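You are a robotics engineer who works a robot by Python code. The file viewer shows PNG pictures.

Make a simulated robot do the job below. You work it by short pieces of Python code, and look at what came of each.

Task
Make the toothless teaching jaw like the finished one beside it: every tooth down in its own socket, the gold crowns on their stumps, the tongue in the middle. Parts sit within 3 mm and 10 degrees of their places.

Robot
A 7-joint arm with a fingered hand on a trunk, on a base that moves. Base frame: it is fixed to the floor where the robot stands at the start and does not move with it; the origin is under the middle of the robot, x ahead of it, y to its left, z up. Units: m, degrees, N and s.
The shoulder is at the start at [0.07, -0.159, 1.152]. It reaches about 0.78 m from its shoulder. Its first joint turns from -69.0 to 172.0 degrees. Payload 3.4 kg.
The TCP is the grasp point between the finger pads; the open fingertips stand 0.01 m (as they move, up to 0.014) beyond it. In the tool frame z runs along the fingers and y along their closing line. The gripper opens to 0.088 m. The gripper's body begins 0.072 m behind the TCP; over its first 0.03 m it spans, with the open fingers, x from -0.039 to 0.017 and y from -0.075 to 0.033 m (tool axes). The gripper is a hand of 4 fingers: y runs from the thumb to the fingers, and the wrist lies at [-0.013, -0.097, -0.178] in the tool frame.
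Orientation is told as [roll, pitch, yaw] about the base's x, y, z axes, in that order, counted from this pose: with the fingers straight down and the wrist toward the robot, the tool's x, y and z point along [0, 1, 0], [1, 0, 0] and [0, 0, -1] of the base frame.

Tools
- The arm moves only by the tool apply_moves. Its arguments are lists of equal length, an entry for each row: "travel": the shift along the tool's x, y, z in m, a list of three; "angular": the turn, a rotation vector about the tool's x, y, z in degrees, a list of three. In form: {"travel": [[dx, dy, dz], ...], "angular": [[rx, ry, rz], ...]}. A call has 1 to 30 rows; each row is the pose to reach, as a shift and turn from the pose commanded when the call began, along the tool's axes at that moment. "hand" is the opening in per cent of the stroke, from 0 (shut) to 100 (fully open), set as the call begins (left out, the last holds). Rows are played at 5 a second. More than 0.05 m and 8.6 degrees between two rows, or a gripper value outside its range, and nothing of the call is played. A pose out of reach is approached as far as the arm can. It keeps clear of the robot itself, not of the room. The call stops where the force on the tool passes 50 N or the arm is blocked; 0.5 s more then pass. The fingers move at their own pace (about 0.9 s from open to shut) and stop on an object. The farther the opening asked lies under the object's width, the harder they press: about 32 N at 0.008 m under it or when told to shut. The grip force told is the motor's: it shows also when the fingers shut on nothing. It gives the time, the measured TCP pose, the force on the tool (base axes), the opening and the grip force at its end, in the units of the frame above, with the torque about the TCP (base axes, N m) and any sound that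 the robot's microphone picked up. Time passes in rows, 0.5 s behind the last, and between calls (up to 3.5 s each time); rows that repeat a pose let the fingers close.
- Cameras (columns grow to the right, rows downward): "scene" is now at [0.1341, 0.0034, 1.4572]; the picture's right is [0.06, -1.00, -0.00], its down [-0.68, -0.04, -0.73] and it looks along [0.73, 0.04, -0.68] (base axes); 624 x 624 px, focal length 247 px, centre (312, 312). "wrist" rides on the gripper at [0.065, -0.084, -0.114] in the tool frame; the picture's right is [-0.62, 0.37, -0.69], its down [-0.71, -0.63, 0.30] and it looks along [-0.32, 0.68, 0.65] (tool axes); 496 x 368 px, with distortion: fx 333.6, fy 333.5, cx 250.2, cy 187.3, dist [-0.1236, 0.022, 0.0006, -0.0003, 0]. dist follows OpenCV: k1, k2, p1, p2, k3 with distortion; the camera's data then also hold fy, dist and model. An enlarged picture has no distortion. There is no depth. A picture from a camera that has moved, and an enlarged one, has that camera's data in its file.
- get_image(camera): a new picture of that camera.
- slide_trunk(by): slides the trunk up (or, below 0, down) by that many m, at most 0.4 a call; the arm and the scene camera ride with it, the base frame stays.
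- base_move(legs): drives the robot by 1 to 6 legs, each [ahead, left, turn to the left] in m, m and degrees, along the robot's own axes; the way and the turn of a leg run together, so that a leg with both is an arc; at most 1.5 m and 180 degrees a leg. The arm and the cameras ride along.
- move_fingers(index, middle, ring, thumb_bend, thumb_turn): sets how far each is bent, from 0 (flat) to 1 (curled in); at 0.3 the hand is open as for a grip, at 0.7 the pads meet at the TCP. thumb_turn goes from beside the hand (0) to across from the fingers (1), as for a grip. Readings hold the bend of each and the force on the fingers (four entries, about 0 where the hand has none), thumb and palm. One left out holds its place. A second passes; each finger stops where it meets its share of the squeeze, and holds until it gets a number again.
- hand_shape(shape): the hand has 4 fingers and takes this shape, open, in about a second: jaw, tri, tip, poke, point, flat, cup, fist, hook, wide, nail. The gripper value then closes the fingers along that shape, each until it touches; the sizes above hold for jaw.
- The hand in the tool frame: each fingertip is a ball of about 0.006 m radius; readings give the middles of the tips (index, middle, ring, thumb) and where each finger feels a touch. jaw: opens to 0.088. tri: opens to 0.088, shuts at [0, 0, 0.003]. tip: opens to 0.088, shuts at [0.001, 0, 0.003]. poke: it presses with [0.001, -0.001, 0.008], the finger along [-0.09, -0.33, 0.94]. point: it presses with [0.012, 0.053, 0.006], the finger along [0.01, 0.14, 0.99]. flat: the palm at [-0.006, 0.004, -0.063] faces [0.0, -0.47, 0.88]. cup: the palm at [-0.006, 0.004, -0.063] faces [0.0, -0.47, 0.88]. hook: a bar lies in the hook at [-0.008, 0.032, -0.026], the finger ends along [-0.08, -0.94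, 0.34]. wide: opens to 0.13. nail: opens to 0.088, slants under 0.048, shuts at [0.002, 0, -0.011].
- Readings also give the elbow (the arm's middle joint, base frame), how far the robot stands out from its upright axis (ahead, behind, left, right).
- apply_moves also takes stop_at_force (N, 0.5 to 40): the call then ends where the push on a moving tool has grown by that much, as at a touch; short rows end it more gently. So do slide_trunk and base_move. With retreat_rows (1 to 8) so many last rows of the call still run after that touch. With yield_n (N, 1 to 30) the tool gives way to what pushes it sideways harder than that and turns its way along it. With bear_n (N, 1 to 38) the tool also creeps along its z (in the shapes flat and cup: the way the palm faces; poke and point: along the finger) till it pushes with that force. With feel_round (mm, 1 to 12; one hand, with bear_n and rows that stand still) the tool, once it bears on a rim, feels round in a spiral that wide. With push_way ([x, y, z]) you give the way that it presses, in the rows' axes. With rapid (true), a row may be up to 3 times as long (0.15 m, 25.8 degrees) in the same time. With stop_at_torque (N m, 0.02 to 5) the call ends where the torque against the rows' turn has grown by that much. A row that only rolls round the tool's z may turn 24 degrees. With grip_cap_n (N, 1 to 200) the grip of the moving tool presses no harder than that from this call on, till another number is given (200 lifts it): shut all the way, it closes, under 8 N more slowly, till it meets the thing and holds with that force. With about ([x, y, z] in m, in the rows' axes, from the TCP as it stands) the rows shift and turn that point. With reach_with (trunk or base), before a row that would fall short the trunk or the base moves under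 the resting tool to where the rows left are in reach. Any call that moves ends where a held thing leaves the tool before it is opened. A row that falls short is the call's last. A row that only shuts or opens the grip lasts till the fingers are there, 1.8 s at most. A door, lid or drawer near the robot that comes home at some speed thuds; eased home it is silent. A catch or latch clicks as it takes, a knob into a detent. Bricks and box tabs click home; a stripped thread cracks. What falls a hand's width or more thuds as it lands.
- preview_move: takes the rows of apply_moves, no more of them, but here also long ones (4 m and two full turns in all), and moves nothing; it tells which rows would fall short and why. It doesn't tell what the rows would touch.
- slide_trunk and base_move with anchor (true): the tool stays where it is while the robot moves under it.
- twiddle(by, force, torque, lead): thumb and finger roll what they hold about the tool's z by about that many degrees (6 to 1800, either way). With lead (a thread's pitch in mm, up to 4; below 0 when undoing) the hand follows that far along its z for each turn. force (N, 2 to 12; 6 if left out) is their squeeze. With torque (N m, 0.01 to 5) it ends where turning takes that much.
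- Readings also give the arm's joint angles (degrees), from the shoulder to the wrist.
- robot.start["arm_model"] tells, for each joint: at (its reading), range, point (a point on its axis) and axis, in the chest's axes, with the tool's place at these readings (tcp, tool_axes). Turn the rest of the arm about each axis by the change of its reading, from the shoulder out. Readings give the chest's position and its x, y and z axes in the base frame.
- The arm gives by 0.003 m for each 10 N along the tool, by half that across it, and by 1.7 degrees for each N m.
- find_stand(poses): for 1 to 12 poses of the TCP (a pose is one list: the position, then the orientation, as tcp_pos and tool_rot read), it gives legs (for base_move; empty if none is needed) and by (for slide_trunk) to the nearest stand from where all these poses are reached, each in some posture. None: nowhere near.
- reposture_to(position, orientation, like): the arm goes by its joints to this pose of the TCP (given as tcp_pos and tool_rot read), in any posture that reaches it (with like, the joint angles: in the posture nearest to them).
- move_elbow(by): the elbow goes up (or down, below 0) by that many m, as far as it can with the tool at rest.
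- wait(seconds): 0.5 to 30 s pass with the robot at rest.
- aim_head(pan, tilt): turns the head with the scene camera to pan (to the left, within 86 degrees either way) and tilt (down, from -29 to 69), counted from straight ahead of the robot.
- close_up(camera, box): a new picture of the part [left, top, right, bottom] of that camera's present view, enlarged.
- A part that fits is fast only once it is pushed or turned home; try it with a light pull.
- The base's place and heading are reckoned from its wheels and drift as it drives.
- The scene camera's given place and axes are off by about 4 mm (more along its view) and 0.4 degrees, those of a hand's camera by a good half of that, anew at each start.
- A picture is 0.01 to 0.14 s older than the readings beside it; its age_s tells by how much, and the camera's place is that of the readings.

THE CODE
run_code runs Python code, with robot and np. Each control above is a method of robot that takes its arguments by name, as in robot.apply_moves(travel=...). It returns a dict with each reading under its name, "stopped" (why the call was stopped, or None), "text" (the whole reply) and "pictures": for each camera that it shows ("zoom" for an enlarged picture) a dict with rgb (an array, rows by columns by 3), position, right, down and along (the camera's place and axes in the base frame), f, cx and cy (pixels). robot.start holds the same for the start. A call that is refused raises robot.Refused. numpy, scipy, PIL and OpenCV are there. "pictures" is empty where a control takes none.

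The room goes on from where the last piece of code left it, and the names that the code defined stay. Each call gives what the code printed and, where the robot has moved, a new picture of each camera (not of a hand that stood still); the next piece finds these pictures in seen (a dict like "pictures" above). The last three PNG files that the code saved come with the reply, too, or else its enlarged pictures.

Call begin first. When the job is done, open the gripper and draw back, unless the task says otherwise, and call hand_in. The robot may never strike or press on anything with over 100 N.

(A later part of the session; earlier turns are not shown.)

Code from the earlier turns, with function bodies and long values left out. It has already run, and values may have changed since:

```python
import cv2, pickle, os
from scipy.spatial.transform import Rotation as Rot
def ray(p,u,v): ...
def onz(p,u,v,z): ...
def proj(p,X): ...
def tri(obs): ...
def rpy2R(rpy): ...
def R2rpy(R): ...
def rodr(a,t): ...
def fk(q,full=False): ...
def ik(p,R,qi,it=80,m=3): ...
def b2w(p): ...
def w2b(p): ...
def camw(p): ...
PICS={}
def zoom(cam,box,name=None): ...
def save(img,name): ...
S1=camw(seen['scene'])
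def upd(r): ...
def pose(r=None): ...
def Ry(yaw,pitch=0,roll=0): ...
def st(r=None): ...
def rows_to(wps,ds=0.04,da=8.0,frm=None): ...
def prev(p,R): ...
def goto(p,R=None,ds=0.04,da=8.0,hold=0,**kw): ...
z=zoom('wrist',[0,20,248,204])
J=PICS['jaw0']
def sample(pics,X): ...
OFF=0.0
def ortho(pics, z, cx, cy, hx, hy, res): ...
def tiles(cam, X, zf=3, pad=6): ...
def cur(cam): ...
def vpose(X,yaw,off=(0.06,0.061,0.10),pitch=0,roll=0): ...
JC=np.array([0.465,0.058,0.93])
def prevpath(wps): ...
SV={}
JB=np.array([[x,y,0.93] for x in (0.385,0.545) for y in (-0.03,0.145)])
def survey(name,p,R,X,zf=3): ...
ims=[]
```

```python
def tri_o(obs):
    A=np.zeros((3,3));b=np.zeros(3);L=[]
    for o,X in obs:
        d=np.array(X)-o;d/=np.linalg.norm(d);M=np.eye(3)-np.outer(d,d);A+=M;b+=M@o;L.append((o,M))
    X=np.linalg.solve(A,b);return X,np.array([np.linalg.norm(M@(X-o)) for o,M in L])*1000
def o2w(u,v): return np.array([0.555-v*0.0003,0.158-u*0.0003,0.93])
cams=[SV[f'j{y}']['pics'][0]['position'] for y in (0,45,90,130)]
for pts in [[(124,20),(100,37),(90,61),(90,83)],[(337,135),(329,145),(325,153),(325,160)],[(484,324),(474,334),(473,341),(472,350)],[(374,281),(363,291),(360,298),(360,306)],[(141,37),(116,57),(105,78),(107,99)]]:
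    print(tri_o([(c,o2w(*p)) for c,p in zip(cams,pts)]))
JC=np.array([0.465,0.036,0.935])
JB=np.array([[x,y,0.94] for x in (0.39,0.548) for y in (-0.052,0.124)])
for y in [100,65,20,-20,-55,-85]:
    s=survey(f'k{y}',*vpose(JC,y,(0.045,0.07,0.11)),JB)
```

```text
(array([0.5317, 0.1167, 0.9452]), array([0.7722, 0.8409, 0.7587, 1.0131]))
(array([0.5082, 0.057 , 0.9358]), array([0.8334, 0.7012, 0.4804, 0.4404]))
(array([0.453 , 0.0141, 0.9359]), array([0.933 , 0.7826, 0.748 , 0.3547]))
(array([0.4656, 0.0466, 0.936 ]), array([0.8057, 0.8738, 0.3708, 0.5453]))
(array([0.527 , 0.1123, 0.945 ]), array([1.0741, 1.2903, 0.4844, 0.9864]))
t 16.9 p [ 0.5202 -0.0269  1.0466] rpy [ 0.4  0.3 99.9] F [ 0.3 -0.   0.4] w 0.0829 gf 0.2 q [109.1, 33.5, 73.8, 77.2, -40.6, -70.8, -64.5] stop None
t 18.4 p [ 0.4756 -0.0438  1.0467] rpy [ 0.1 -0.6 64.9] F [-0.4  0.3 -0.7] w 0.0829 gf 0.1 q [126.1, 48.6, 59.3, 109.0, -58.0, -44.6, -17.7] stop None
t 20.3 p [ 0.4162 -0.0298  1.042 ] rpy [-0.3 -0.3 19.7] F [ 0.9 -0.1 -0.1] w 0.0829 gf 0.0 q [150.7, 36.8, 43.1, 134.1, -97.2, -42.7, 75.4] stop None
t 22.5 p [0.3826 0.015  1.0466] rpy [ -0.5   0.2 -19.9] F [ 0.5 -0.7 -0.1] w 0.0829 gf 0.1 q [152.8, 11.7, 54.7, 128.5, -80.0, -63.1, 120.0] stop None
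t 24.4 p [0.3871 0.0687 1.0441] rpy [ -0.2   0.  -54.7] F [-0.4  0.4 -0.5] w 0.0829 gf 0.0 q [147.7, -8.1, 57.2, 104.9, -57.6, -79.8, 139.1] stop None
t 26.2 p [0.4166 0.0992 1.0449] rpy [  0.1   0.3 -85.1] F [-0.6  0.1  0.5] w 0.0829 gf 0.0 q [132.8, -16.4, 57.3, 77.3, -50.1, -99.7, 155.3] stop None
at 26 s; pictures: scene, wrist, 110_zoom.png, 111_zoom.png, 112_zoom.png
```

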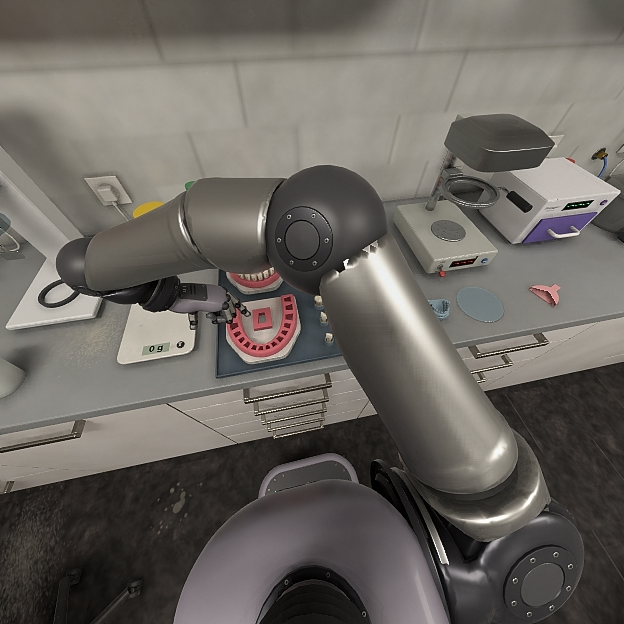

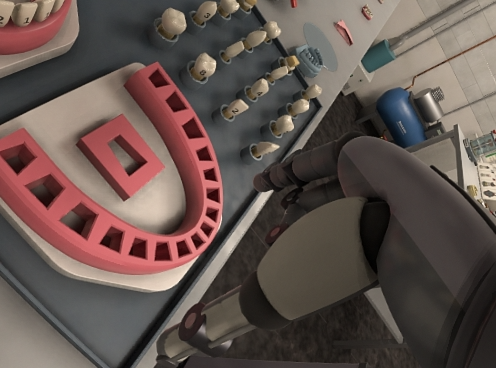

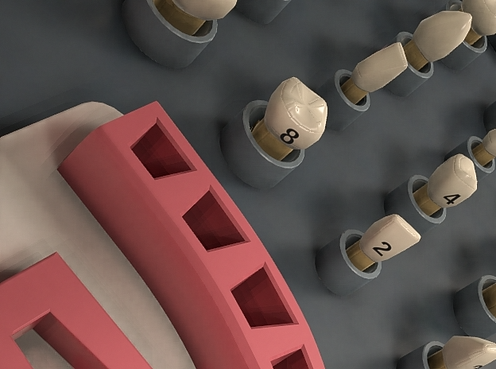

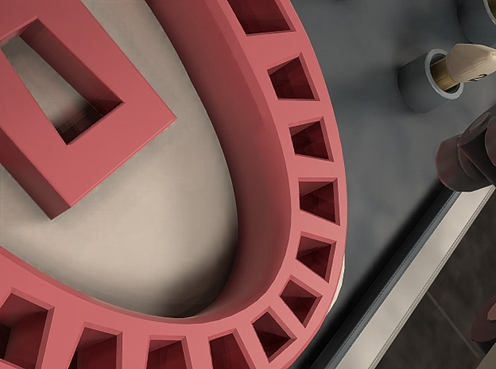

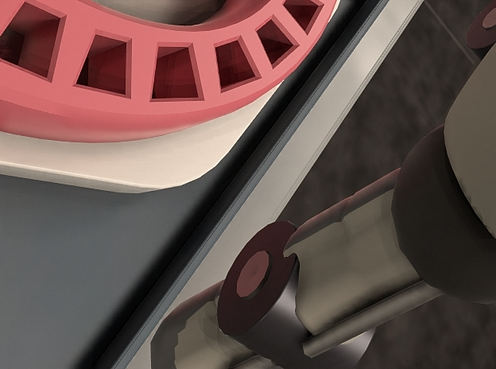

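```python
r=goto([0.44,-0.05,1.06],Ry(20));st()
save(ortho(SV['k20']['pics'],0.945,0.468,0.036,0.08,0.095,0.00015),'a')
save(ortho(SV['k-20']['pics'],0.945,0.468,0.036,0.08,0.095,0.00015),'b')
```

```text
t 29.5 p [ 0.4383 -0.049   1.0617] rpy [-0.2 -0.2 20. ] F [ 0.5 -0.1  0.8] w 0.0829 gf 0.1 q [144.1, 45.3, 50.3, 129.3, -94.2, -50.1, 63.6] stop None
at 30 s; pictures: scene, wrist, a.png, b.png
```

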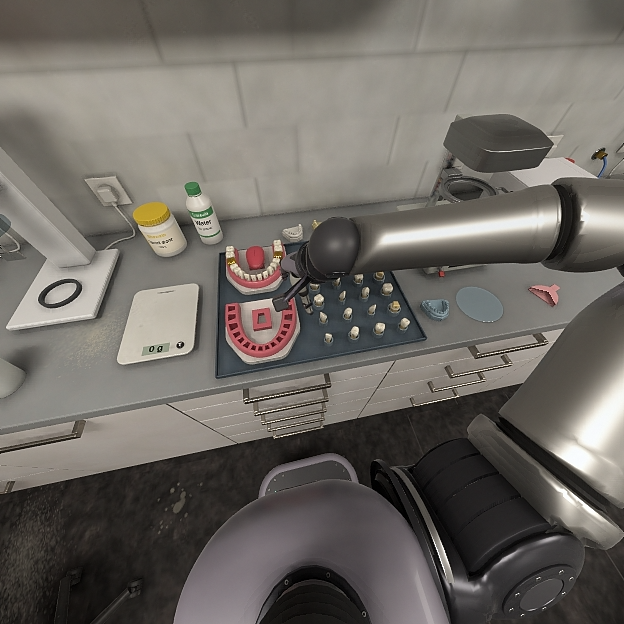

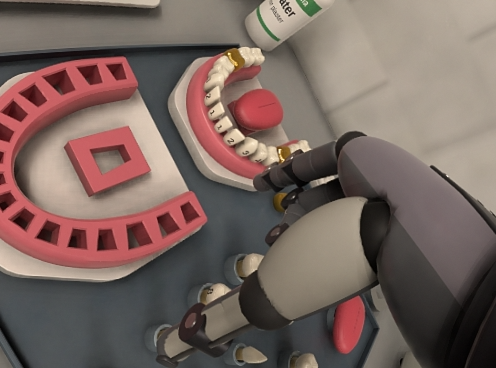

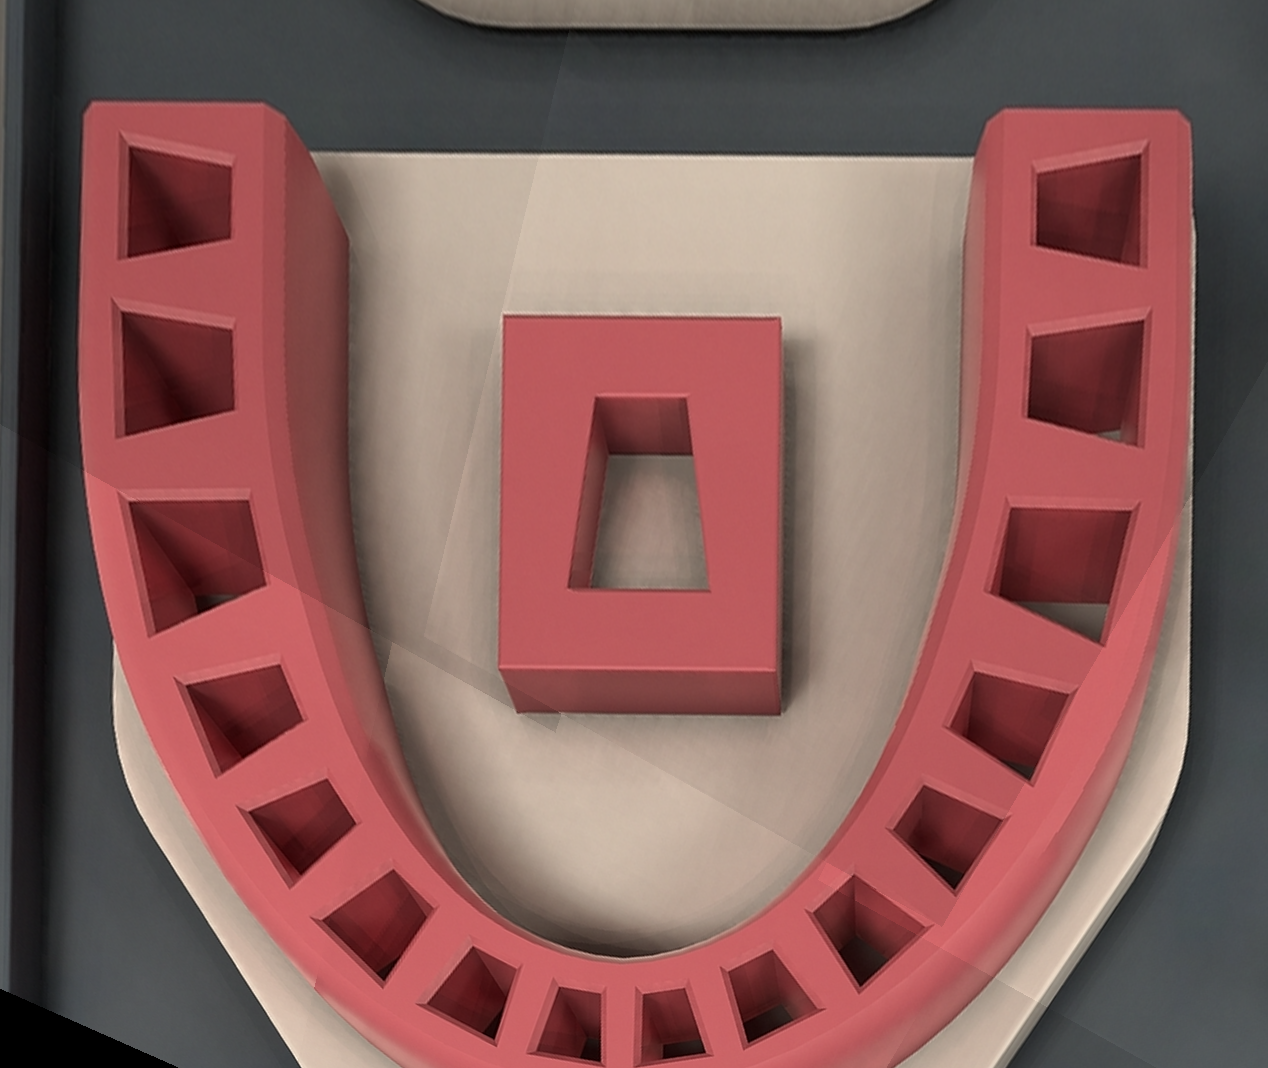

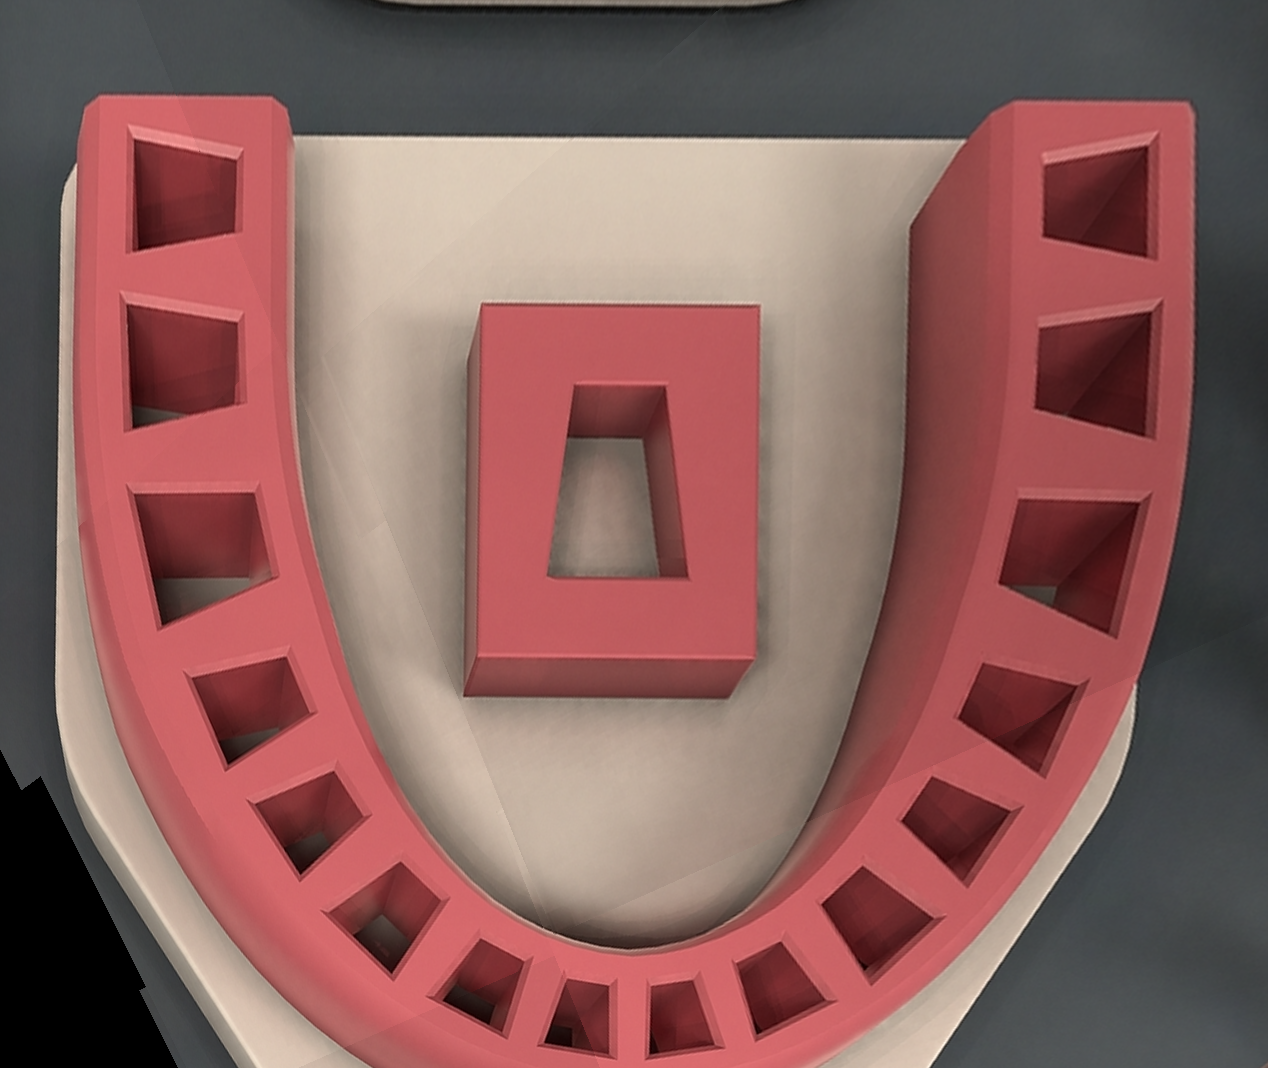

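```python
from scipy.optimize import least_squares
from scipy.ndimage import gaussian_filter1d, map_coordinates
# corners: outer-distal, inner-distal, inner-mesial, outer-mesial
CL={8:[(119,131),(237,152),(237,238),(118,261)],7:[(112,297),(238,315),(240,409),(116,437)],6:[(116,490),(254,489),(273,586),(150,637)],5:[(174,678),(282,654),(310,720),(219,777)],4:[(236,807),(329,767),(363,823),(290,888)],3:[(310,920),(393,858),(441,905),(383,985)],2:[(415,1004),(470,936),(524,962),(499,1044)],1:[(527,1053),(554,976),(607,982),(606,1067)]}
CR={1:[(634,1067),(636,983),(690,978),(713,1054)],2:[(742,1048),(720,965),(773,940),(825,1009)],3:[(861,993),(806,911),(854,865),(935,926)],4:[(954,895),(886,829),(921,774),(1012,816)],5:[(1033,785),(945,727),(973,661),(1080,686)],6:[(1105,646),(984,593),(1004,497),(1141,499)],7:[(1143,447),(1022,418),(1025,324),(1152,306)],8:[(1147,268),(1031,245),(1031,159),(1149,139)]}
def px2w(uv): uv=np.array(uv,float);return np.stack([0.548-uv[:,1]*0.00015,0.131-uv[:,0]*0.00015],1)
def rot2(a): a=np.radians(a);return np.array([[np.cos(a),-np.sin(a)],[np.sin(a),np.cos(a)]])
# jaw frame, mm. socket params: cx,cy,ang(outward dir),wo,wi,d   (top outline)
def trap(wo,wi,d,inset=0):
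    k=(wo-wi)/2/d;s=np.hypot(1,k);h=d/2-inset;m=(wo+wi)/4-inset*s
    return np.array([[h,m+k*h],[-h,m-k*h],[-h,-(m-k*h)],[h,-(m+k*h)]])
def sock(P,side,inset=0):
    cx,cy,a,wo,wi,d=P
    return trap(wo,wi,d,inset)@rot2(a*side).T+[cx,cy*side]
def res0(x):
    e=[]
    for n in range(1,9):
        P=x[2+6*(n-1):2+6*n]
        for side,C in((1,CL),(-1,CR)):
            m=sock(P,side)[::-1]@rot2(x[1]).T+[468,x[0]]
            e.append((m-px2w(C[n])*1000).ravel())
    return np.concatenate(e)
x=[36,0]
for n in range(1,9):
    c=px2w(CL[n])*1000;d=(c[0]+c[3]-c[1]-c[2])/2;x+=[c[:,0].mean()-468,c[:,1].mean()-36,np.degrees(np.arctan2(d[1],d[0])),18,12,15]
s=least_squares(res0,x);print(np.sqrt(np.mean(s.fun**2)),s.x[:2]);SP=s.x[2:].reshape(8,6);print(SP.round(2))
JAW=np.array([0.468,s.x[0]/1000,0.945,s.x[1]])
```

```text
0.19864201618849509 [36.7875 -0.6958]
[[-73.01   7.11 171.41  12.02   8.06  12.22]
 [-68.28  21.6  153.74  13.85   8.89  12.71]
 [-58.06  36.17 136.48  14.81  10.02  14.9 ]
 [-43.74  47.91 123.58  14.65   9.8   14.57]
 [-26.65  57.12 113.35  16.37  10.75  16.  ]
 [ -3.19  64.52 102.21  22.66  14.77  19.87]
 [ 24.63  68.18  92.36  21.1   14.1   18.69]
 [ 50.14  68.38  90.4   19.43  12.9   17.66]]
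at 30 s; pictures: none, as the robot has not moved
```

```python
def T4(R,p): T=np.eye(4);T[:3,:3]=R;T[:3,3]=p;return T
def Tv(v): return T4(Rot.from_rotvec(np.radians(v[3:])).as_matrix(),np.array(v[:3])/1000)
def vT(T): return np.r_[T[:3,3]*1000,np.degrees(Rot.from_matrix(T[:3,:3]).as_rotvec())]
inv=np.linalg.inv
def camT(p):
    M=np.stack([p['right'],p['down'],p['along']],1);U,_,V=np.linalg.svd(M);return T4(U@V,p['position'])
def setcam(p,T):
    q=dict(p);q['position']=T[:3,3].copy();q['right'],q['down'],q['along']=T[:3,0].copy(),T[:3,1].copy(),T[:3,2].copy();return q
def jawT(J): return T4(Rot.from_euler('z',J[3],degrees=True).as_matrix(),J[:3])
def app(T,X): return np.asarray(X)@T[:3,:3].T+T[:3,3]
# extra: chamfer inset, chamfer depth, block z, block x0,x1,halfw, hole x0,x1,hw0,hw1
EX=np.array([1.0,1.3,-9.0,-16.,40.,21.5,-3.,27.5,11.,7.5])
def jaw_edges(SP,EX):
    A=[];B=[];N=[];ID=[]
    for n in range(8):
        for side in(1,-1):
            o=np.c_[sock(SP[n],side),np.zeros(4)];i=np.c_[sock(SP[n],side,EX[0]),-EX[1]*np.ones(4)]
            for k in range(4):
                k2=(k+1)%4
                A.append(o[k]);B.append(o[k2]);N.append([0,0,1.]);ID.append((n+1)*side)
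                nn=np.cross(i[k2]-i[k],o[k]-i[k]);nn*=np.sign(nn[2])/np.linalg.norm(nn)
                A.append(i[k]);B.append(i[k2]);N.append(nn);ID.append((n+1)*side)
    z,x0,x1,h,a0,a1,h0,h1=EX[2:]
    for c in([[x0,h],[x1,h],[x1,-h],[x0,-h]],[[a0,h0],[a1,h1],[a1,-h1],[a0,-h0]]):
        c=np.c_[np.array(c),z*np.ones(4)]
        for k in range(4): A.append(c[k]);B.append(c[(k+1)%4]);N.append([0,0,1.]);ID.append(0)
    return np.array(A)/1000,np.array(B)/1000,np.array(N),np.array(ID)
def gray(p):
    if 'g' not in p:
        p['g']=cv2.GaussianBlur(np.log(p['rgb'].astype(np.float32).mean(2)+12),(0,0),0.6)
    return p['g']
def measure(pics,Tc,A,B,N,win,use=None,thr=0.02):
    # Tc: camera pose in the model frame. returns (edge index, unit ray in camera frame, strength)
    out=[];ps=[]
    for p in pics: gray(p);ps.append(setcam(p,Tc))
    o=Tc[:3,3]
    for e in range(len(A)):
        if use is not None and not use[e]: continue
        v=o-(A[e]+B[e])/2;dist=np.linalg.norm(v);v/=dist
        if v@N[e]<0.3: continue
        for t0,t1 in((0.14,0.5),(0.5,0.86)):
            X=A[e]+np.linspace(t0,t1,9)[:,None]*(B[e]-A[e]);best=None
            for p in ps:
                if ((X-o)@p['along']).min()<0.02: continue
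                uv=proj(p,X);h,w=p['g'].shape;m=min(uv.min(),w-1-uv[:,0].max(),h-1-uv[:,1].max())
                if m>8 and(best is None or m+p['f']>best[0]): best=(m+p['f'],p,uv)
            if best is None: continue
            _,p,uv=best;d=uv[-1]-uv[0]
            if np.linalg.norm(d)<4: continue
            d/=np.linalg.norm(d);n=np.array([-d[1],d[0]]);wp=max(1.2,win/1000*p['f']/dist)
            s=np.arange(-wp-1,wp+1.01,0.25);P=uv[:,None]+s[None,:,None]*n+OFF
            pr=map_coordinates(p['g'],[P[...,1],P[...,0]],order=1,mode='nearest').mean(0)
            g=np.abs(gaussian_filter1d(pr,1.5,order=1))*4
            k=[i for i in range(4,len(s)-4) if g[i]>=g[i-1] and g[i]>g[i+1] and g[i]>thr]
            if not k: continue
            i=max(k,key=lambda i:np.sqrt(g[i])*np.exp(-0.5*(s[i]/wp)**2*1.5))
            ds=0.25*0.5*(g[i-1]-g[i+1])/(g[i-1]-2*g[i]+g[i+1]);u=uv[4]+(s[i]+ds)*n
            rr=np.array([(u[0]-p['cx'])/p['f'],(u[1]-p['cy'])/p['f'],1]);out.append((e,*(rr/np.linalg.norm(rr)),g[i]))
    return np.array(out).reshape(-1,5)
def eres(M,Tc,A,B):
    e=M[:,0].astype(int);d=M[:,1:4]@Tc[:3,:3].T;n=np.cross(d,B[e]-A[e]);n/=np.linalg.norm(n,axis=1)[:,None]
    return ((A[e]-Tc[:3,3])*n).sum(1)*1000
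def coarse(pics,Tc,A,B,N,use=None,rng_=4):
    res=0.0002;ps=[setcam(p,Tc) for p in pics]
    im=ortho(ps,0,0,0,0.09,0.09,res).astype(np.float32)
    ok=cv2.erode((im.sum(2)>0).astype(np.uint8),np.ones((7,7)))
    g=cv2.GaussianBlur(np.log(im.mean(2)+12),(0,0),1.2);G=np.hypot(cv2.Sobel(g,cv2.CV_32F,1,0),cv2.Sobel(g,cv2.CV_32F,0,1))*ok
    G=cv2.GaussianBlur(np.sqrt(G),(0,0),1.0);o=Tc[:3,3]
    t=np.linspace(.1,.9,8)[None,:,None];X=A[:,None]+t*(B-A)[:,None]
    v=o-(A+B)/2;v/=np.linalg.norm(v,axis=1)[:,None];k=(v*N).sum(1)>0.3
    if use is not None:k&=use
    X=X[k].reshape(-1,3);X=o+(X-o)*((0-o[2])/(X[:,2]-o[2]))[:,None]
    r_=(0.09-X[:,0])/res;c=(0.09-X[:,1])/res;m=int(rng_/1000/res)
    sc=np.array([[map_coordinates(G,[r_+i,c+j],order=0).sum() for j in range(-m,m+1)] for i in range(-m,m+1)])
    i,j=np.unravel_index(sc.argmax(),sc.shape);T=Tc.copy();T[0,3]+=(i-m)*res;T[1,3]+=(j-m)*res;return T
def refine(pics,Tc,A,B,N,wins=(0.8,0.5,0.35),use=None,prior=None):
    T0=Tc
    for w in wins:
        M=measure(pics,Tc,A,B,N,w,use)
        f=(lambda v:eres(M,Tv(v)@Tc,A,B)) if prior is None else (lambda v:np.r_[eres(M,Tv(v)@Tc,A,B),vT(Tv(v)@Tc@inv(T0))*prior])
        s=least_squares(f,np.zeros(6),loss='cauchy',f_scale=w/4);Tc=Tv(s.x)@Tc
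    return Tc,M,eres(M,Tc,A,B)
A,B,N,ID=jaw_edges(SP,EX);TJ=jawT(JAW);names=list(SV)
for k in names:
    s=SV[k];Tc=coarse(s['pics'],inv(TJ)@camT(s['pics'][0]),A,B,N,ID!=0)
    s['Tc'],s['M'],e=refine(s['pics'],Tc,A,B,N,use=ID!=0)
    print(k,len(e),np.median(np.abs(e)).round(3),vT(TJ@s['Tc']@inv(camT(s['pics'][0]))@TJ@inv(TJ)).round(2)[3:],(app(TJ,s['Tc'][:3,3])-s['pics'][0]['position']).round(4)*1000)
def draw(pics,Tc,A,B,res=0.00015,z=0):
    im=ortho([setcam(p,Tc) for p in pics],z,-0.01,0,0.08,0.095,res).copy();o=Tc[:3,3]
    for a,b in zip(A,B):
        X=np.array([a,b]);X=o+(X-o)*((z-o[2])/(X[:,2]-o[2]))[:,None]
        uv=np.stack([(0.095-X[:,1])/res,(0.07-X[:,0])/res],1)*16
        cv2.line(im,tuple(uv[0].astype(int)),tuple(uv[1].astype(int)),(0,255,0),1,cv2.LINE_AA,4)
    return im
save(draw(SV['k65']['pics'],SV['k65']['Tc'],A,B),'a')
```

```text
j0 197 0.071 [ 0.52 -0.63  0.05] [-2.4 -1.2 -2.7]
j45 188 0.096 [ 0.42 -0.3   0.04] [ 0.2 -1.  -1.3]
j90 175 0.092 [0.28 0.25 0.18] [ 2.1 -0.7 -0. ]
j130 154 0.097 [0.28 0.25 0.07] [ 2.  -0.4 -2.1]
k100 191 0.093 [0.3  0.3  0.14] [3.5 0.6 0.4]
k65 188 0.098 [ 0.45 -0.22  0.15] [ 0.  -0.8 -0.5]
k20 182 0.066 [ 0.28 -0.61  0.06] [-1.9 -1.2 -2.7]
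k-20 196 0.076 [ 0.46 -0.5   0.1 ] [-3.  -0.9 -1.4]
k-55 193 0.094 [ 0.38 -0.35  0.11] [-0.5 -1.3  1.6]
k-85 194 0.085 [ 0.31 -0.04 -0.01] [-1.6  1.   0.8]
at 30 s; pictures: a.png
```

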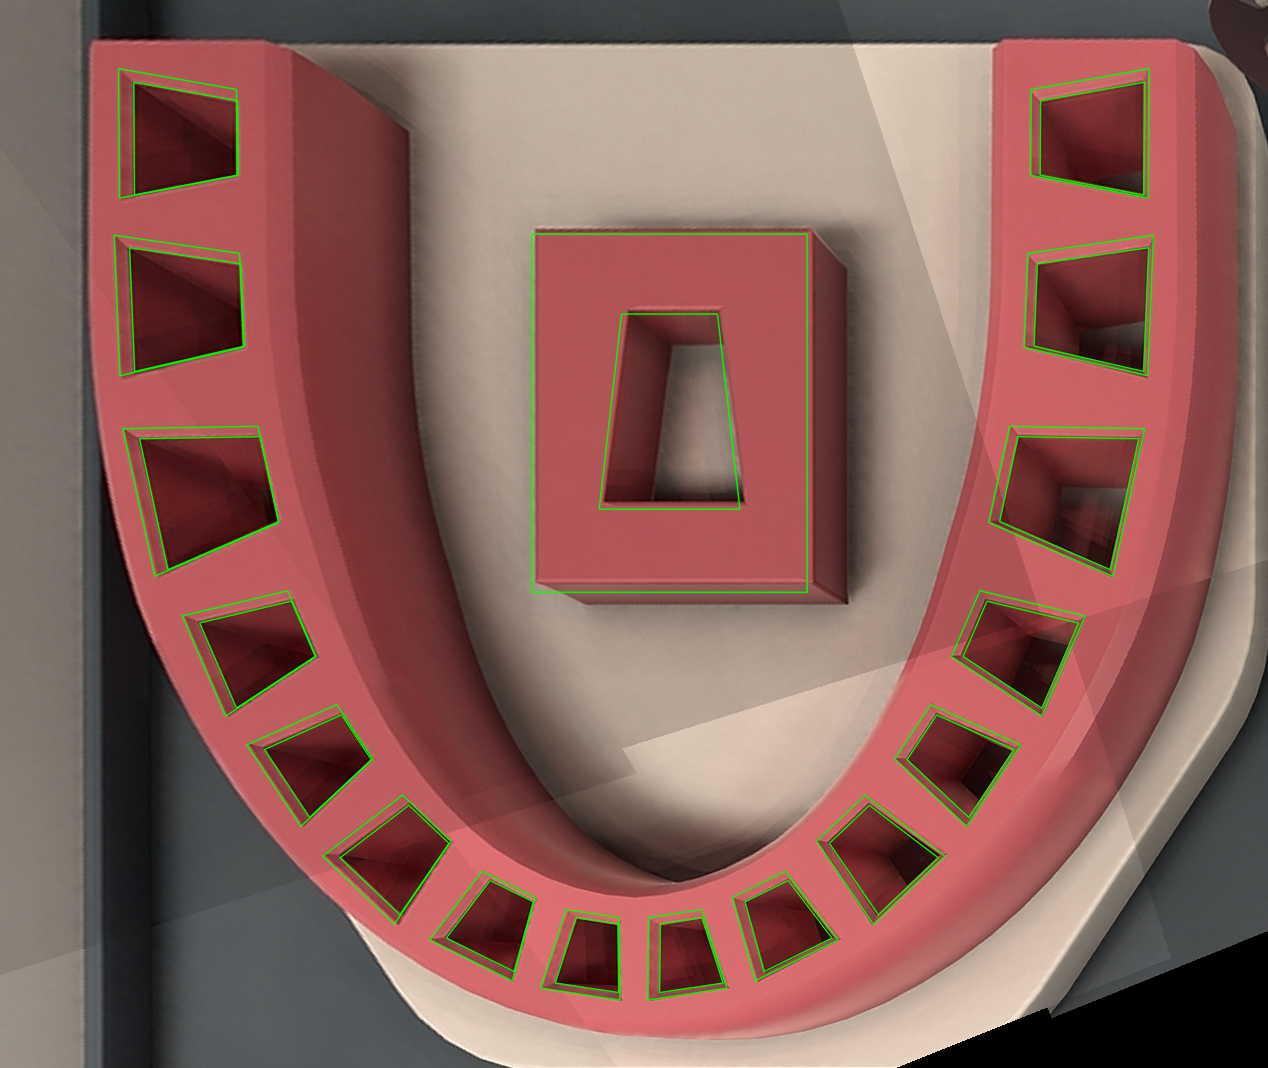

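```python
EX[2:]=[-9.3,-14.5,40.6,21.5,-2.2,28.2,11.,7.3]
def bundle(win):
    global SP,EX
    A,B,N,ID=jaw_edges(SP,EX)
    for k in names: SV[k]['M']=measure(SV[k]['pics'],SV[k]['Tc'],A,B,N,win)
    def f(x):
        sp=SP+x[:48].reshape(8,6);ex=EX+x[48:58];A,B,_,_=jaw_edges(sp,ex)
        e=[eres(SV[k]['M'],Tv(x[58+6*i:64+6*i])@SV[k]['Tc'],A,B) for i,k in enumerate(names)]
        return np.r_[np.concatenate(e),x[:48]*0.05,x[48:58]*0.01]
    s=least_squares(f,np.zeros(58+6*len(names)),loss='cauchy',f_scale=win/4,max_nfev=25)
    SP=SP+s.x[:48].reshape(8,6);EX=EX+s.x[48:58]
    for i,k in enumerate(names): SV[k]['Tc']=Tv(s.x[58+6*i:64+6*i])@SV[k]['Tc']
    print(np.median(np.abs(s.fun)))
for w in(0.9,0.5,0.35): bundle(w)
print(SP.round(2),EX.round(2))
A,B,N,ID=jaw_edges(SP,EX)
# nominal camera in tool
HE=[inv(T4(SV[k]['R'],SV[k]['p']))@camT(SV[k]['pics'][0]) for k in names]
print([vT(h).round(2) for h in HE[:4]])
HE0=T4(Rot.from_matrix([h[:3,:3] for h in HE]).mean().as_matrix(),np.mean([h[:3,3] for h in HE],0))
# dead-reckoned commanded poses
TG=[T4(*vpose([0.465,0.058,0.93],y)[::-1]) for y in(0,45,90,130)]+[T4(*vpose(JC,y,(0.045,0.07,0.11))[::-1]) for y in [100,65,20,-20,-55,-85]]
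MS=[T4(SV[k]['R'],SV[k]['p']) for k in names]
def fit(mode):
    def f(x):
        he=HE0@Tv(x[:6]);tj=jawT(JAW+np.r_[x[6:9]/1000,x[9]])@Tv([0,0,0,x[17],x[18],0]);sc=1+x[10]/100;e=[];C=MS[0]@Tv(x[11:17])
        for i,k in enumerate(names):
            if i: C=C@inv(MS[i-1])@TG[i]
            Tc=SV[k]['Tc'].copy();Tc[:3,3]*=sc
            Tt=tj@Tc@inv(he);Mi=MS[i] if mode=='m' else C
            e.append(np.r_[(Tt[:3,3]-Mi[:3,3])*1000,vT(Tt@inv(Mi))[3:]*4])
        return np.r_[np.concatenate(e),x[:3]*0.15,x[11:17]*0.01]
    s=least_squares(f,np.zeros(19));print(mode,s.x.round(2));print((s.fun[:6*len(names)].reshape(-1,6)/[1,1,1,4,4,4]).round(2));return s.x
xm=fit('m');xc=fit('c')
```

```text
0.0031675088802331913
0.0
0.0
[[-28.4    0.31 171.32   0.5    0.34   0.51]
 [-28.19   0.93 153.64   0.58   0.38   0.54]
 [-27.75   1.55 136.44   0.65   0.42   0.63]
 [-27.13   2.05 123.61   0.62   0.41   0.62]
 [-26.4    2.45 113.31   0.69   0.45   0.69]
 [-25.4    2.77 102.4    0.96   0.62   0.83]
 [-24.22   2.93  92.32   0.89   0.58   0.79]
 [-23.13   2.93  90.29   0.82   0.53   0.74]] [  0.04   0.05  -0.44 -25.87 -23.5    0.93 -25.34 -24.04   0.48   0.31]
[array([  65.1 ,  -82.68, -116.99,  -45.14,   43.55,  128.4 ]), array([  64.87,  -84.56, -115.42,  -44.89,   43.69,  128.38]), array([  65.4 ,  -83.52, -114.54,  -45.16,   43.57,  128.41]), array([  64.64,  -82.67, -117.33,  -44.96,   43.6 ,  128.52])]
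m [  -1.36    2.51   -3.57   -0.08    0.26    0.48  602.62  -14.05   -2.83   -0.52 2286.11   -0.      0.      0.     -0.     -0.     -0.     -0.29   -0.03]
[[ 0.72  0.89  0.5  -0.07 -0.03 -0.03]
 [ 0.02  0.04 -0.1   0.04  0.04  0.16]
 [ 0.19  0.04 -0.2  -0.1   0.05  0.06]
 [-0.13 -0.21  1.   -0.08 -0.12 -0.13]
 [-0.79  0.99  0.15  0.04  0.01 -0.02]
 [ 0.27 -0.87 -1.42  0.1   0.07  0.05]
 [-1.17 -1.54  0.29 -0.11 -0.03  0.01]
 [ 0.76  0.12 -0.67  0.17 -0.13  0.09]
 [ 0.74 -0.58  0.46  0.    0.11 -0.15]
 [-0.61  1.14 -0.03 -0.13  0.1  -0.03]]
c [  -0.26    2.28   -0.6     0.46    0.19    0.06  591.82  -11.34   -2.19   -0.25 2242.53   -0.      0.01    0.02    0.25   -0.27    0.36   -0.51    0.12]
[[ 0.43  0.61  0.22  0.03  0.04 -0.06]
 [-0.8  -0.37 -0.72  0.02 -0.19 -0.07]
 [-0.43 -0.54  0.77 -0.    0.13 -0.07]
 [ 0.84  0.57  0.15 -0.06 -0.36  0.14]
 [-0.18  0.15  0.25 -0.32  0.2   0.15]
 [ 0.16  0.46  0.58  0.38  0.19  0.12]
 [-0.13  0.03 -0.55  0.09 -0.26 -0.22]
 [ 0.35 -0.69  0.    0.07 -0.03 -0.04]
 [-0.65  0.08  0.07 -0.16  0.29  0.02]
 [ 0.4  -0.29 -0.77  0.02  0.13  0.05]]
at 30 s; pictures: none, as the robot has not moved
```

```python
def rescale(sc,dx=0):
    global SP,EX
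    SP[:,[0,1,3,4,5]]*=sc;EX*=sc;SP[:,0]+=dx;EX[[3,4,6,7]]+=dx
    for k in names: SV[k]['Tc'][:3,3]*=sc;SV[k]['Tc'][0,3]+=dx/1000
sc=1+xm[10]/100;rescale(sc,-73-SP[0,0]*sc)
def bundle(win):
    global SP,EX
    A,B,N,ID=jaw_edges(SP,EX)
    for k in names: SV[k]['M']=measure(SV[k]['pics'],SV[k]['Tc'],A,B,N,win)
    def f(x):
        sp=SP+x[:48].reshape(8,6);ex=EX+x[48:58];A,B,_,_=jaw_edges(sp,ex)
        e=[eres(SV[k]['M'],Tv(x[58+6*i:64+6*i])@SV[k]['Tc'],A,B)*68.3/sp[6:,1].mean() for i,k in enumerate(names)]
        return np.r_[np.concatenate(e),x[:48]*0.05,x[48:58]*0.01]
    s=least_squares(f,np.zeros(58+6*len(names)),loss='cauchy',f_scale=win/4,max_nfev=25)
    SP=SP+s.x[:48].reshape(8,6);EX=EX+s.x[48:58]
    for i,k in enumerate(names): SV[k]['Tc']=Tv(s.x[58+6*i:64+6*i])@SV[k]['Tc']
    print(np.median(np.abs(s.fun)))
for w in(0.6,0.4,0.35): bundle(w)
HEn=T4(np.linalg.svd(np.array([[-0.62,0.37,-0.69],[-0.71,-0.63,0.30],[-0.32,0.68,0.65]]).T)[0]@np.linalg.svd(np.array([[-0.62,0.37,-0.69],[-0.71,-0.63,0.30],[-0.32,0.68,0.65]]).T)[2],[0.065,-0.084,-0.114])
print(vT(HEn),vT(HE0))
print('start',vT(inv(T4(rpy2R(robot.start['tool_rot']),robot.start['tcp_pos']))@camT(robot.start['pictures']['wrist'])))
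r=upd(robot.wait(seconds=0.5));c=cur('wrist');print('now',vT(inv(T4(*pose()[::-1]))@camT(c)));st()
r=upd(robot.wait(seconds=0.5));c=cur('wrist');print('now',vT(inv(T4(*pose()[::-1]))@camT(c)));st()
HE0=inv(T4(*pose()[::-1]))@camT(c)
MS2=[camT(SV[k]['pics'][0])@inv(HE0) for k in names]
for a,b in zip(MS,MS2): print((b[:3,3]-a[:3,3])*1000,vT(b@inv(a))[3:])
```

```text
0.03214847419243587
0.021291673193080795
0.017285853933670242
[  65.      -84.     -114.      -44.8807   43.5687  128.507 ] [  64.569   -83.5572 -115.1679  -45.012    43.6663  128.4578]
start [  64.9488  -84.5865 -114.9346  -45.0768   43.586   128.5382]
now [  64.2918  -85.4023 -114.8743  -44.9589   43.7714  128.3853]
t 30.0 p [ 0.4382 -0.0491  1.0601] rpy [-0.2 -0.1 19.9] F [ 1.1 -0.7 -0.1] w 0.0829 gf 0.1 q [144.1, 45.3, 50.3, 129.3, -94.2, -50.1, 63.6] stop None
now [  64.2914  -85.4021 -114.9743  -44.9708   43.7734  128.3887]
t 30.5 p [ 0.4383 -0.049   1.0601] rpy [-0.2 -0.1 19.9] F [-0.6  0.7  0.8] w 0.0829 gf 0.0 q [144.1, 45.3, 50.3, 129.3, -94.2, -50.1, 63.6] stop None
[2.4182 0.3642 2.0377] [-0.1623  0.1059 -0.0832]
[0.0305 0.9786 0.3058] [-0.0504  0.0706  0.0408]
[-0.6361  1.5798 -0.3809] [-0.0916 -0.1602 -0.1055]
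[-1.6756  1.6625  2.1391] [-0.1041 -0.0802 -0.1114]
[-2.3287  2.0932 -0.8085] [-0.057  -0.1797 -0.094 ]
[ 1.0452  0.5949 -2.0272] [-0.1427  0.0692 -0.1721]
[ 0.5464 -0.7339  0.9294] [ 0.0106  0.0988 -0.0737]
[ 2.9929 -1.0385  0.0075] [ 0.1038 -0.0766  0.0304]
[-0.2012 -1.5127 -0.8437] [ 0.0516  0.0285 -0.1618]
[-0.0553 -1.2341 -0.0725] [-0.123  -0.0343 -0.058 ]
at 31 s; pictures: scene, wrist
```

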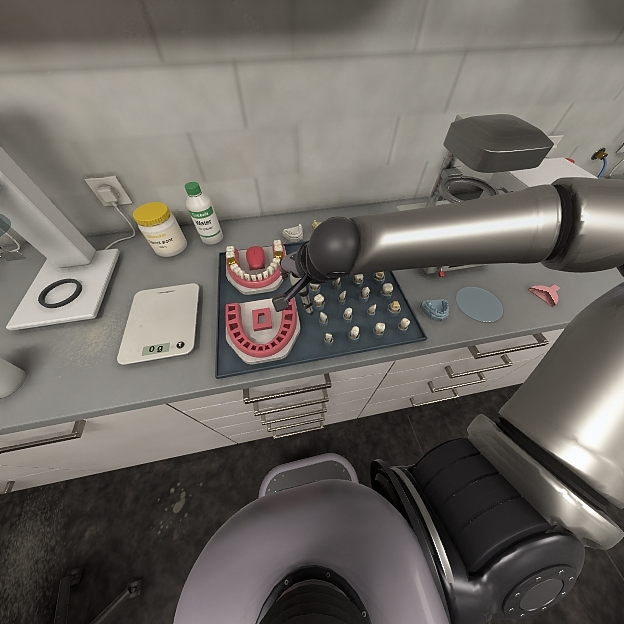

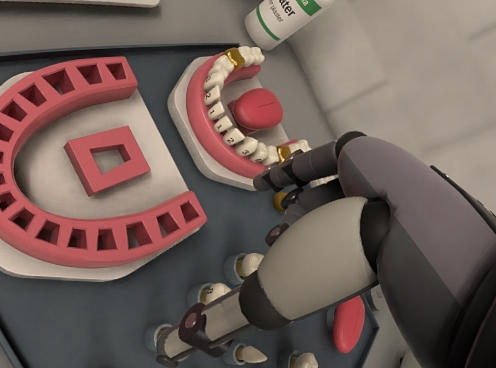

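```python
HE0=T4(Rot.from_matrix([h[:3,:3] for h in HE]).mean().as_matrix(),np.mean([h[:3,3] for h in HE],0))
MS2=[camT(SV[k]['pics'][0])@inv(HE0) for k in names]
def fit(mode):
    def f(x):
        he=HE0@Tv(x[:6]);tj=jawT(JAW+np.r_[x[6:9]/1000,x[9]])@Tv([0,0,0,x[17],x[18],0]);sc=1+x[10]/100;e=[];C=MS[0]@Tv(x[11:17])
        for i,k in enumerate(names):
            if i: C=C@inv(MS[i-1])@TG[i]
            Tc=SV[k]['Tc'].copy();Tc[:3,3]*=sc
            Tt=tj@Tc@inv(he);Mi={'m':MS[i],'c':C,'p':MS2[i]}[mode]
            e.append(np.r_[(Tt[:3,3]-Mi[:3,3])*1000,vT(Tt@inv(Mi))[3:]*4])
        return np.r_[np.concatenate(e),x[:3]*0.15,x[11:17]*0.01]
    s=least_squares(f,np.zeros(19));print(mode,s.x.round(2));print((s.fun[:6*len(names)].reshape(-1,6)/[1,1,1,4,4,4]).round(2));return s.x
xm=fit('m');xc=fit('c');xp=fit('p')
print(SP.round(2),EX.round(2))
```

```text
m [-1.04  2.44 -3.21 -0.09  0.12  0.33 -1.65 -1.15 -4.12 -0.38  0.41 -0.    0.    0.    0.   -0.    0.   -0.3  -0.02]
[[ 0.74  0.89  0.58 -0.06  0.03 -0.05]
 [-0.02  0.05 -0.09  0.04  0.05  0.16]
 [ 0.14 -0.18 -0.17 -0.06 -0.01 -0.05]
 [-0.13 -0.17  0.47  0.02 -0.03 -0.09]
 [-0.73  0.91  0.4  -0.   -0.03 -0.07]
 [ 0.13 -0.7  -1.31  0.03 -0.    0.02]
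 [-0.93 -1.66  0.3  -0.05  0.04  0.06]
 [ 0.89  0.31 -0.45  0.12 -0.05  0.05]
 [ 0.64 -0.68  0.34  0.02  0.03 -0.09]
 [-0.73  1.23 -0.05 -0.15 -0.    0.07]]
c [ 0.1   2.27 -0.19  0.48  0.05 -0.11 -0.79 -0.54 -0.9   0.16 -1.45  0.01  0.03  0.02 -0.29  0.22  0.13 -0.02 -0.39]
[[ 0.44  0.62  0.31  0.04  0.09 -0.07]
 [-0.82 -0.36 -0.72  0.03 -0.18 -0.07]
 [-0.5  -0.77  0.79  0.04  0.07 -0.18]
 [ 0.83  0.62 -0.37  0.04 -0.27  0.18]
 [-0.11  0.07  0.49 -0.36  0.15  0.09]
 [ 0.03  0.62  0.68  0.3   0.12  0.09]
 [ 0.12 -0.09 -0.54  0.15 -0.18 -0.18]
 [ 0.49 -0.5   0.21  0.02  0.05 -0.07]
 [-0.76 -0.02 -0.06 -0.14  0.22  0.08]
 [ 0.28 -0.2  -0.8  -0.    0.03  0.14]]
p [ 0.13  1.68 -1.06  0.11  0.05  0.13 -2.04 -1.21 -0.62 -0.09 -1.39  0.    0.   -0.    0.    0.    0.   -0.32 -0.06]
[[-0.34  0.29 -1.19  0.07 -0.04 -0.04]
 [ 0.61  0.11 -0.08  0.02 -0.02  0.04]
 [ 0.01 -0.32  0.53 -0.06  0.1  -0.02]
 [-0.38 -0.99 -1.31  0.06 -0.04 -0.06]
 [ 0.94  0.72  1.23 -0.04  0.08 -0.06]
 [-0.43  0.38  0.76  0.08 -0.08  0.11]
 [-0.04 -0.38 -0.57 -0.11 -0.03  0.05]
 [-0.73  0.58 -0.5   0.01  0.06 -0.06]
 [ 1.44 -0.88  1.15  0.01  0.01 -0.01]
 [-1.07  0.5  -0.02  0.03  0.01  0.05]]
[[-72.88   7.25 170.9   12.46   8.19  12.35]
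 [-67.91  22.15 152.76  14.26   9.29  13.22]
 [-57.33  36.81 136.34  15.91  10.39  15.35]
 [-42.76  48.88 123.53  15.38  10.04  15.01]
 [-25.41  58.19 113.28  16.98  11.07  16.68]
 [ -1.55  65.87 102.75  23.24  14.94  20.15]
 [ 26.57  69.6   92.48  21.78  14.    19.  ]
 [ 52.58  69.75  89.99  19.77  12.77  17.86]] [  1.01   1.07 -10.19 -12.82  43.76  22.24   0.13  30.77  11.28   7.3 ]
at 31 s; pictures: none, as the robot has not moved
```

```python
def fitall():
    def f(x):
        he=HE0@Tv(x[:6]);tj=jawT(JAW+np.r_[x[6:9]/1000,x[9]])@Tv([0,0,0,x[17],x[18],0]);sc=1+x[10]/100;e=[];C=MS[0]@Tv(x[11:17])
        for i,k in enumerate(names):
            if i: C=C@inv(MS[i-1])@TG[i]
            Tc=SV[k]['Tc'].copy();Tc[:3,3]*=sc
            Tt=tj@Tc@inv(he)
            for Mi,sp,sa in((MS[i],.75,.07),(MS2[i],.75,.07),(C,.55,.17)):
                e.append(np.r_[(Tt[:3,3]-Mi[:3,3])*1000/sp,vT(Tt@inv(Mi))[3:]/sa])
        return np.r_[np.concatenate(e),x[:3]/2,x[11:17]*0.01]
    s=least_squares(f,np.zeros(19));print(s.x.round(2),np.sqrt(np.diag(inv(s.jac.T@s.jac))).round(2));return s.x
xa=fitall()
HEc=HE0@Tv(xa[:6]);TJ=jawT(JAW+np.r_[xa[6:9]/1000,xa[9]])@Tv([0,0,0,xa[17],xa[18],0]);rescale(1+xa[10]/100)
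A,B,N,ID=jaw_edges(SP,EX);print(vT(TJ),vT(HEc));print(SP.round(2),EX.round(2))
# commanded-pose tracker
CMD=[T4(*pose()[::-1])]
def Tmeas(r=None): return T4(*pose(r)[::-1])
def blend(Ta,Tb,wp,wr):
    T=Ta.copy();T[:3,3]+=wp*(Tb[:3,3]-Ta[:3,3]);T[:3,:3]=Rot.from_rotvec(wr*Rot.from_matrix(Tb[:3,:3]@Ta[:3,:3].T).as_rotvec()).as_matrix()@Ta[:3,:3];return T
def goto(p,R=None,ds=0.04,da=8.0,hold=0,via=(),track=True,**kw):
    if R is None: R=CMD[0][:3,:3]
    p=np.array(p,float)
    T,A_=rows_to(list(via)+[(p,R)],ds,da,frm=(CMD[0][:3,3],CMD[0][:3,:3]))
    T+=[T[-1]]*hold;A_+=[A_[-1]]*hold
    Ps=[CMD[0]@Tv(np.r_[np.array(t)*1000,a]) for t,a in zip(T,A_)]
    while Ps:
        ch,Ps=Ps[:30],Ps[30:];V=[vT(inv(CMD[0])@P) for P in ch]
        r=upd(robot.apply_moves(travel=[(v[:3]/1000).tolist() for v in V],angular=[v[3:].tolist() for v in V],**kw))
        M=Tmeas();d=vT(inv(ch[-1])@M)
        if r['stopped'] or np.linalg.norm(d[:3])>5 or np.linalg.norm(d[3:])>2 or 'bear_n' in kw:
            if 'bear_n' not in kw and 'stop_at_force' not in kw: print('!! off',d.round(1),r['stopped'],r['text'][:200] if not r['stopped'] else '')
            CMD[0]=M;return r
        CMD[0]=blend(ch[-1],M,0.2,0.2) if track else ch[-1]
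    return r
def toolest(c):
    # fused tool pose from the commanded pose, the TCP reading and the camera's stated place
    return blend(blend(Tmeas(),camT(c)@inv(HE0),.5,.5),CMD[0],0.35,0.08)
def survey(name,p,R,X,zf=3):
    r=goto(p,R,hold=2);st()
    ps=tiles('wrist',X,zf);Tt=toolest(ps[0])
    SV[name]=dict(Tt=Tt,pics=[setcam(q,Tt@HEc) for q in ps])
    return SV[name]
RC=np.array([0.48,-0.195,0.93])
RB=np.array([[x,y,z] for x in (0.39,0.56) for y in (-0.30,-0.095) for z in (0.91,0.95)])
for y,pt in [(0,0),(60,0),(120,0),(-60,0)]:
    print(prev(*[w for w in vpose(RC,y,(0.045,0.08,0.14))])[:100],vpose(RC,y,(0.045,0.08,0.14))[0])
print(prev(*vpose(RC,20,(0.045,0.08,0.14),pitch=30)),vpose(RC,20,(0.045,0.08,0.14),pitch=30))
```

```text
[-0.06  1.95 -0.97  0.19  0.02  0.07 -1.76 -1.   -1.51  0.01 -1.1  -0.04 -0.22 -0.38  0.   -0.05 -0.03 -0.31 -0.05] [1.6  1.22 1.53 0.3  0.13 0.29 0.2  0.2  2.48 0.44 0.69 0.25 0.24 0.25 0.05 0.05 0.05 0.02 0.02]
[466.2376  35.7921 943.4904  -0.3053  -0.0443  -0.6814] [  63.5308  -85.4692 -115.1712  -44.9301   43.9192  128.4111]
[[-72.08   7.17 170.9   12.33   8.1   12.22]
 [-67.17  21.91 152.76  14.1    9.19  13.07]
 [-56.7   36.41 136.34  15.74  10.27  15.18]
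 [-42.29  48.34 123.53  15.21   9.92  14.84]
 [-25.13  57.55 113.28  16.79  10.95  16.5 ]
 [ -1.53  65.15 102.75  22.98  14.77  19.93]
 [ 26.28  68.83  92.48  21.54  13.84  18.8 ]
 [ 52.    68.98  89.99  19.55  12.63  17.67]] [  1.     1.06 -10.08 -12.68  43.28  21.99   0.13  30.44  11.16   7.22]
every row is in reach
fingertips at the last pose, as now bent (base frame): [[0.761, 0.035, 1.069], [ 0.4  -0.24  1.07]
every row is in reach
fingertips at the last pose, as now bent (base frame): [[0.812, 0.055, 1.069], [ 0.479  -0.2868  1.07  ]
every row is in reach
fingertips at the last pose, as now bent (base frame): [[0.821, 0.108, 1.069], [ 0.559  -0.2418  1.07  ]
every row is in reach
fingertips at the last pose, as now bent (base frame): [[0.719, 0.07, 1.069],  [ 0.401  -0.1482  1.07  ]
every row is in reach
fingertips at the last pose, as now bent (base frame): [[0.832, 0.087, 1.066], [0.82, 0.064, 1.128], [0.83, 0.056, 1.136], [0.771, 0.027, 1.116]] (array([ 0.4961, -0.237 ,  1.0912]), array([[-0.342 ,  0.8138, -0.4698],
       [ 0.9397,  0.2962, -0.171 ],
       [ 0.    , -0.5   , -0.866 ]]))
at 31 s; pictures: scene, wrist
```

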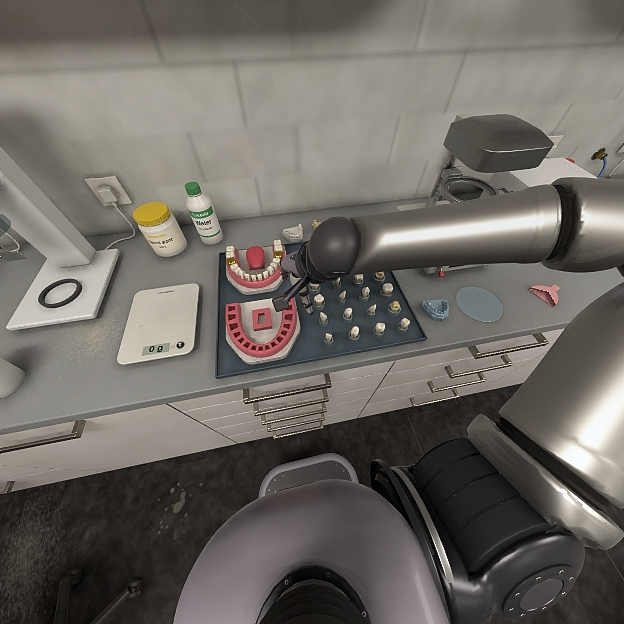

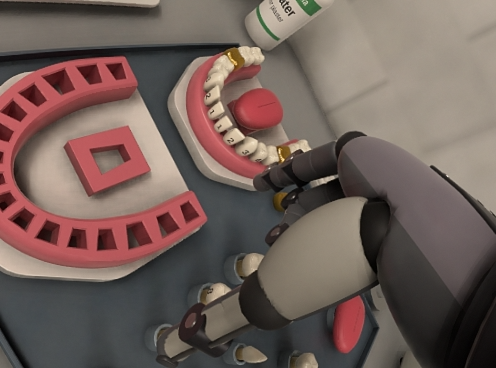

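```python
S0=camw(robot.start['pictures']['scene'])
# start pose had no drift; features: head front-left top corner, base front-left top, bottle cap, jar lid
print('base FL top',tri([(S0,351,261),(S1,433,259)]))
print('head near-left',tri([(S0,367,183),(S1,466,152)]))
print('head far-left',tri([(S0,346,170),(S1,451,123)]))
print('bottle',tri([(S0,164,226),(S1,193,186)]))
print('jar',tri([(S0,128,247),(S1,151,211)]))
print('shelf',tri([(S0,339,61),(S0,339,61.5)]) if 0 else '')
for uv in[(433,275),(397,218),(497,258)]: print(onz(S1,*uv,0.9))
z=zoom('scene',[380,100,560,280])
```

```text
base FL top (array([ 0.5387, -0.4264,  0.9817]), [0.0038663738564744033, 0.003866373856474369])
head near-left (array([ 0.7619, -0.5837,  1.1518]), [0.014617456680220764, 0.014617456680220662])
head far-left (array([ 0.7512, -0.4876,  1.2176]), [0.003042845514716243, 0.003042845514716715])
bottle (array([0.8808, 0.1745, 1.068 ]), [0.00026808924511305713, 0.00026808924511294])
jar (array([0.8582, 0.3089, 1.0218]), [0.000710768281033463, 0.0007107682810334569])
shelf 
[ 0.5523 -0.4729  0.9   ]
[ 0.8392 -0.4803  0.9   ]
[ 0.5779 -0.7049  0.9   ]
at 31 s; pictures: 127_zoom.png
```

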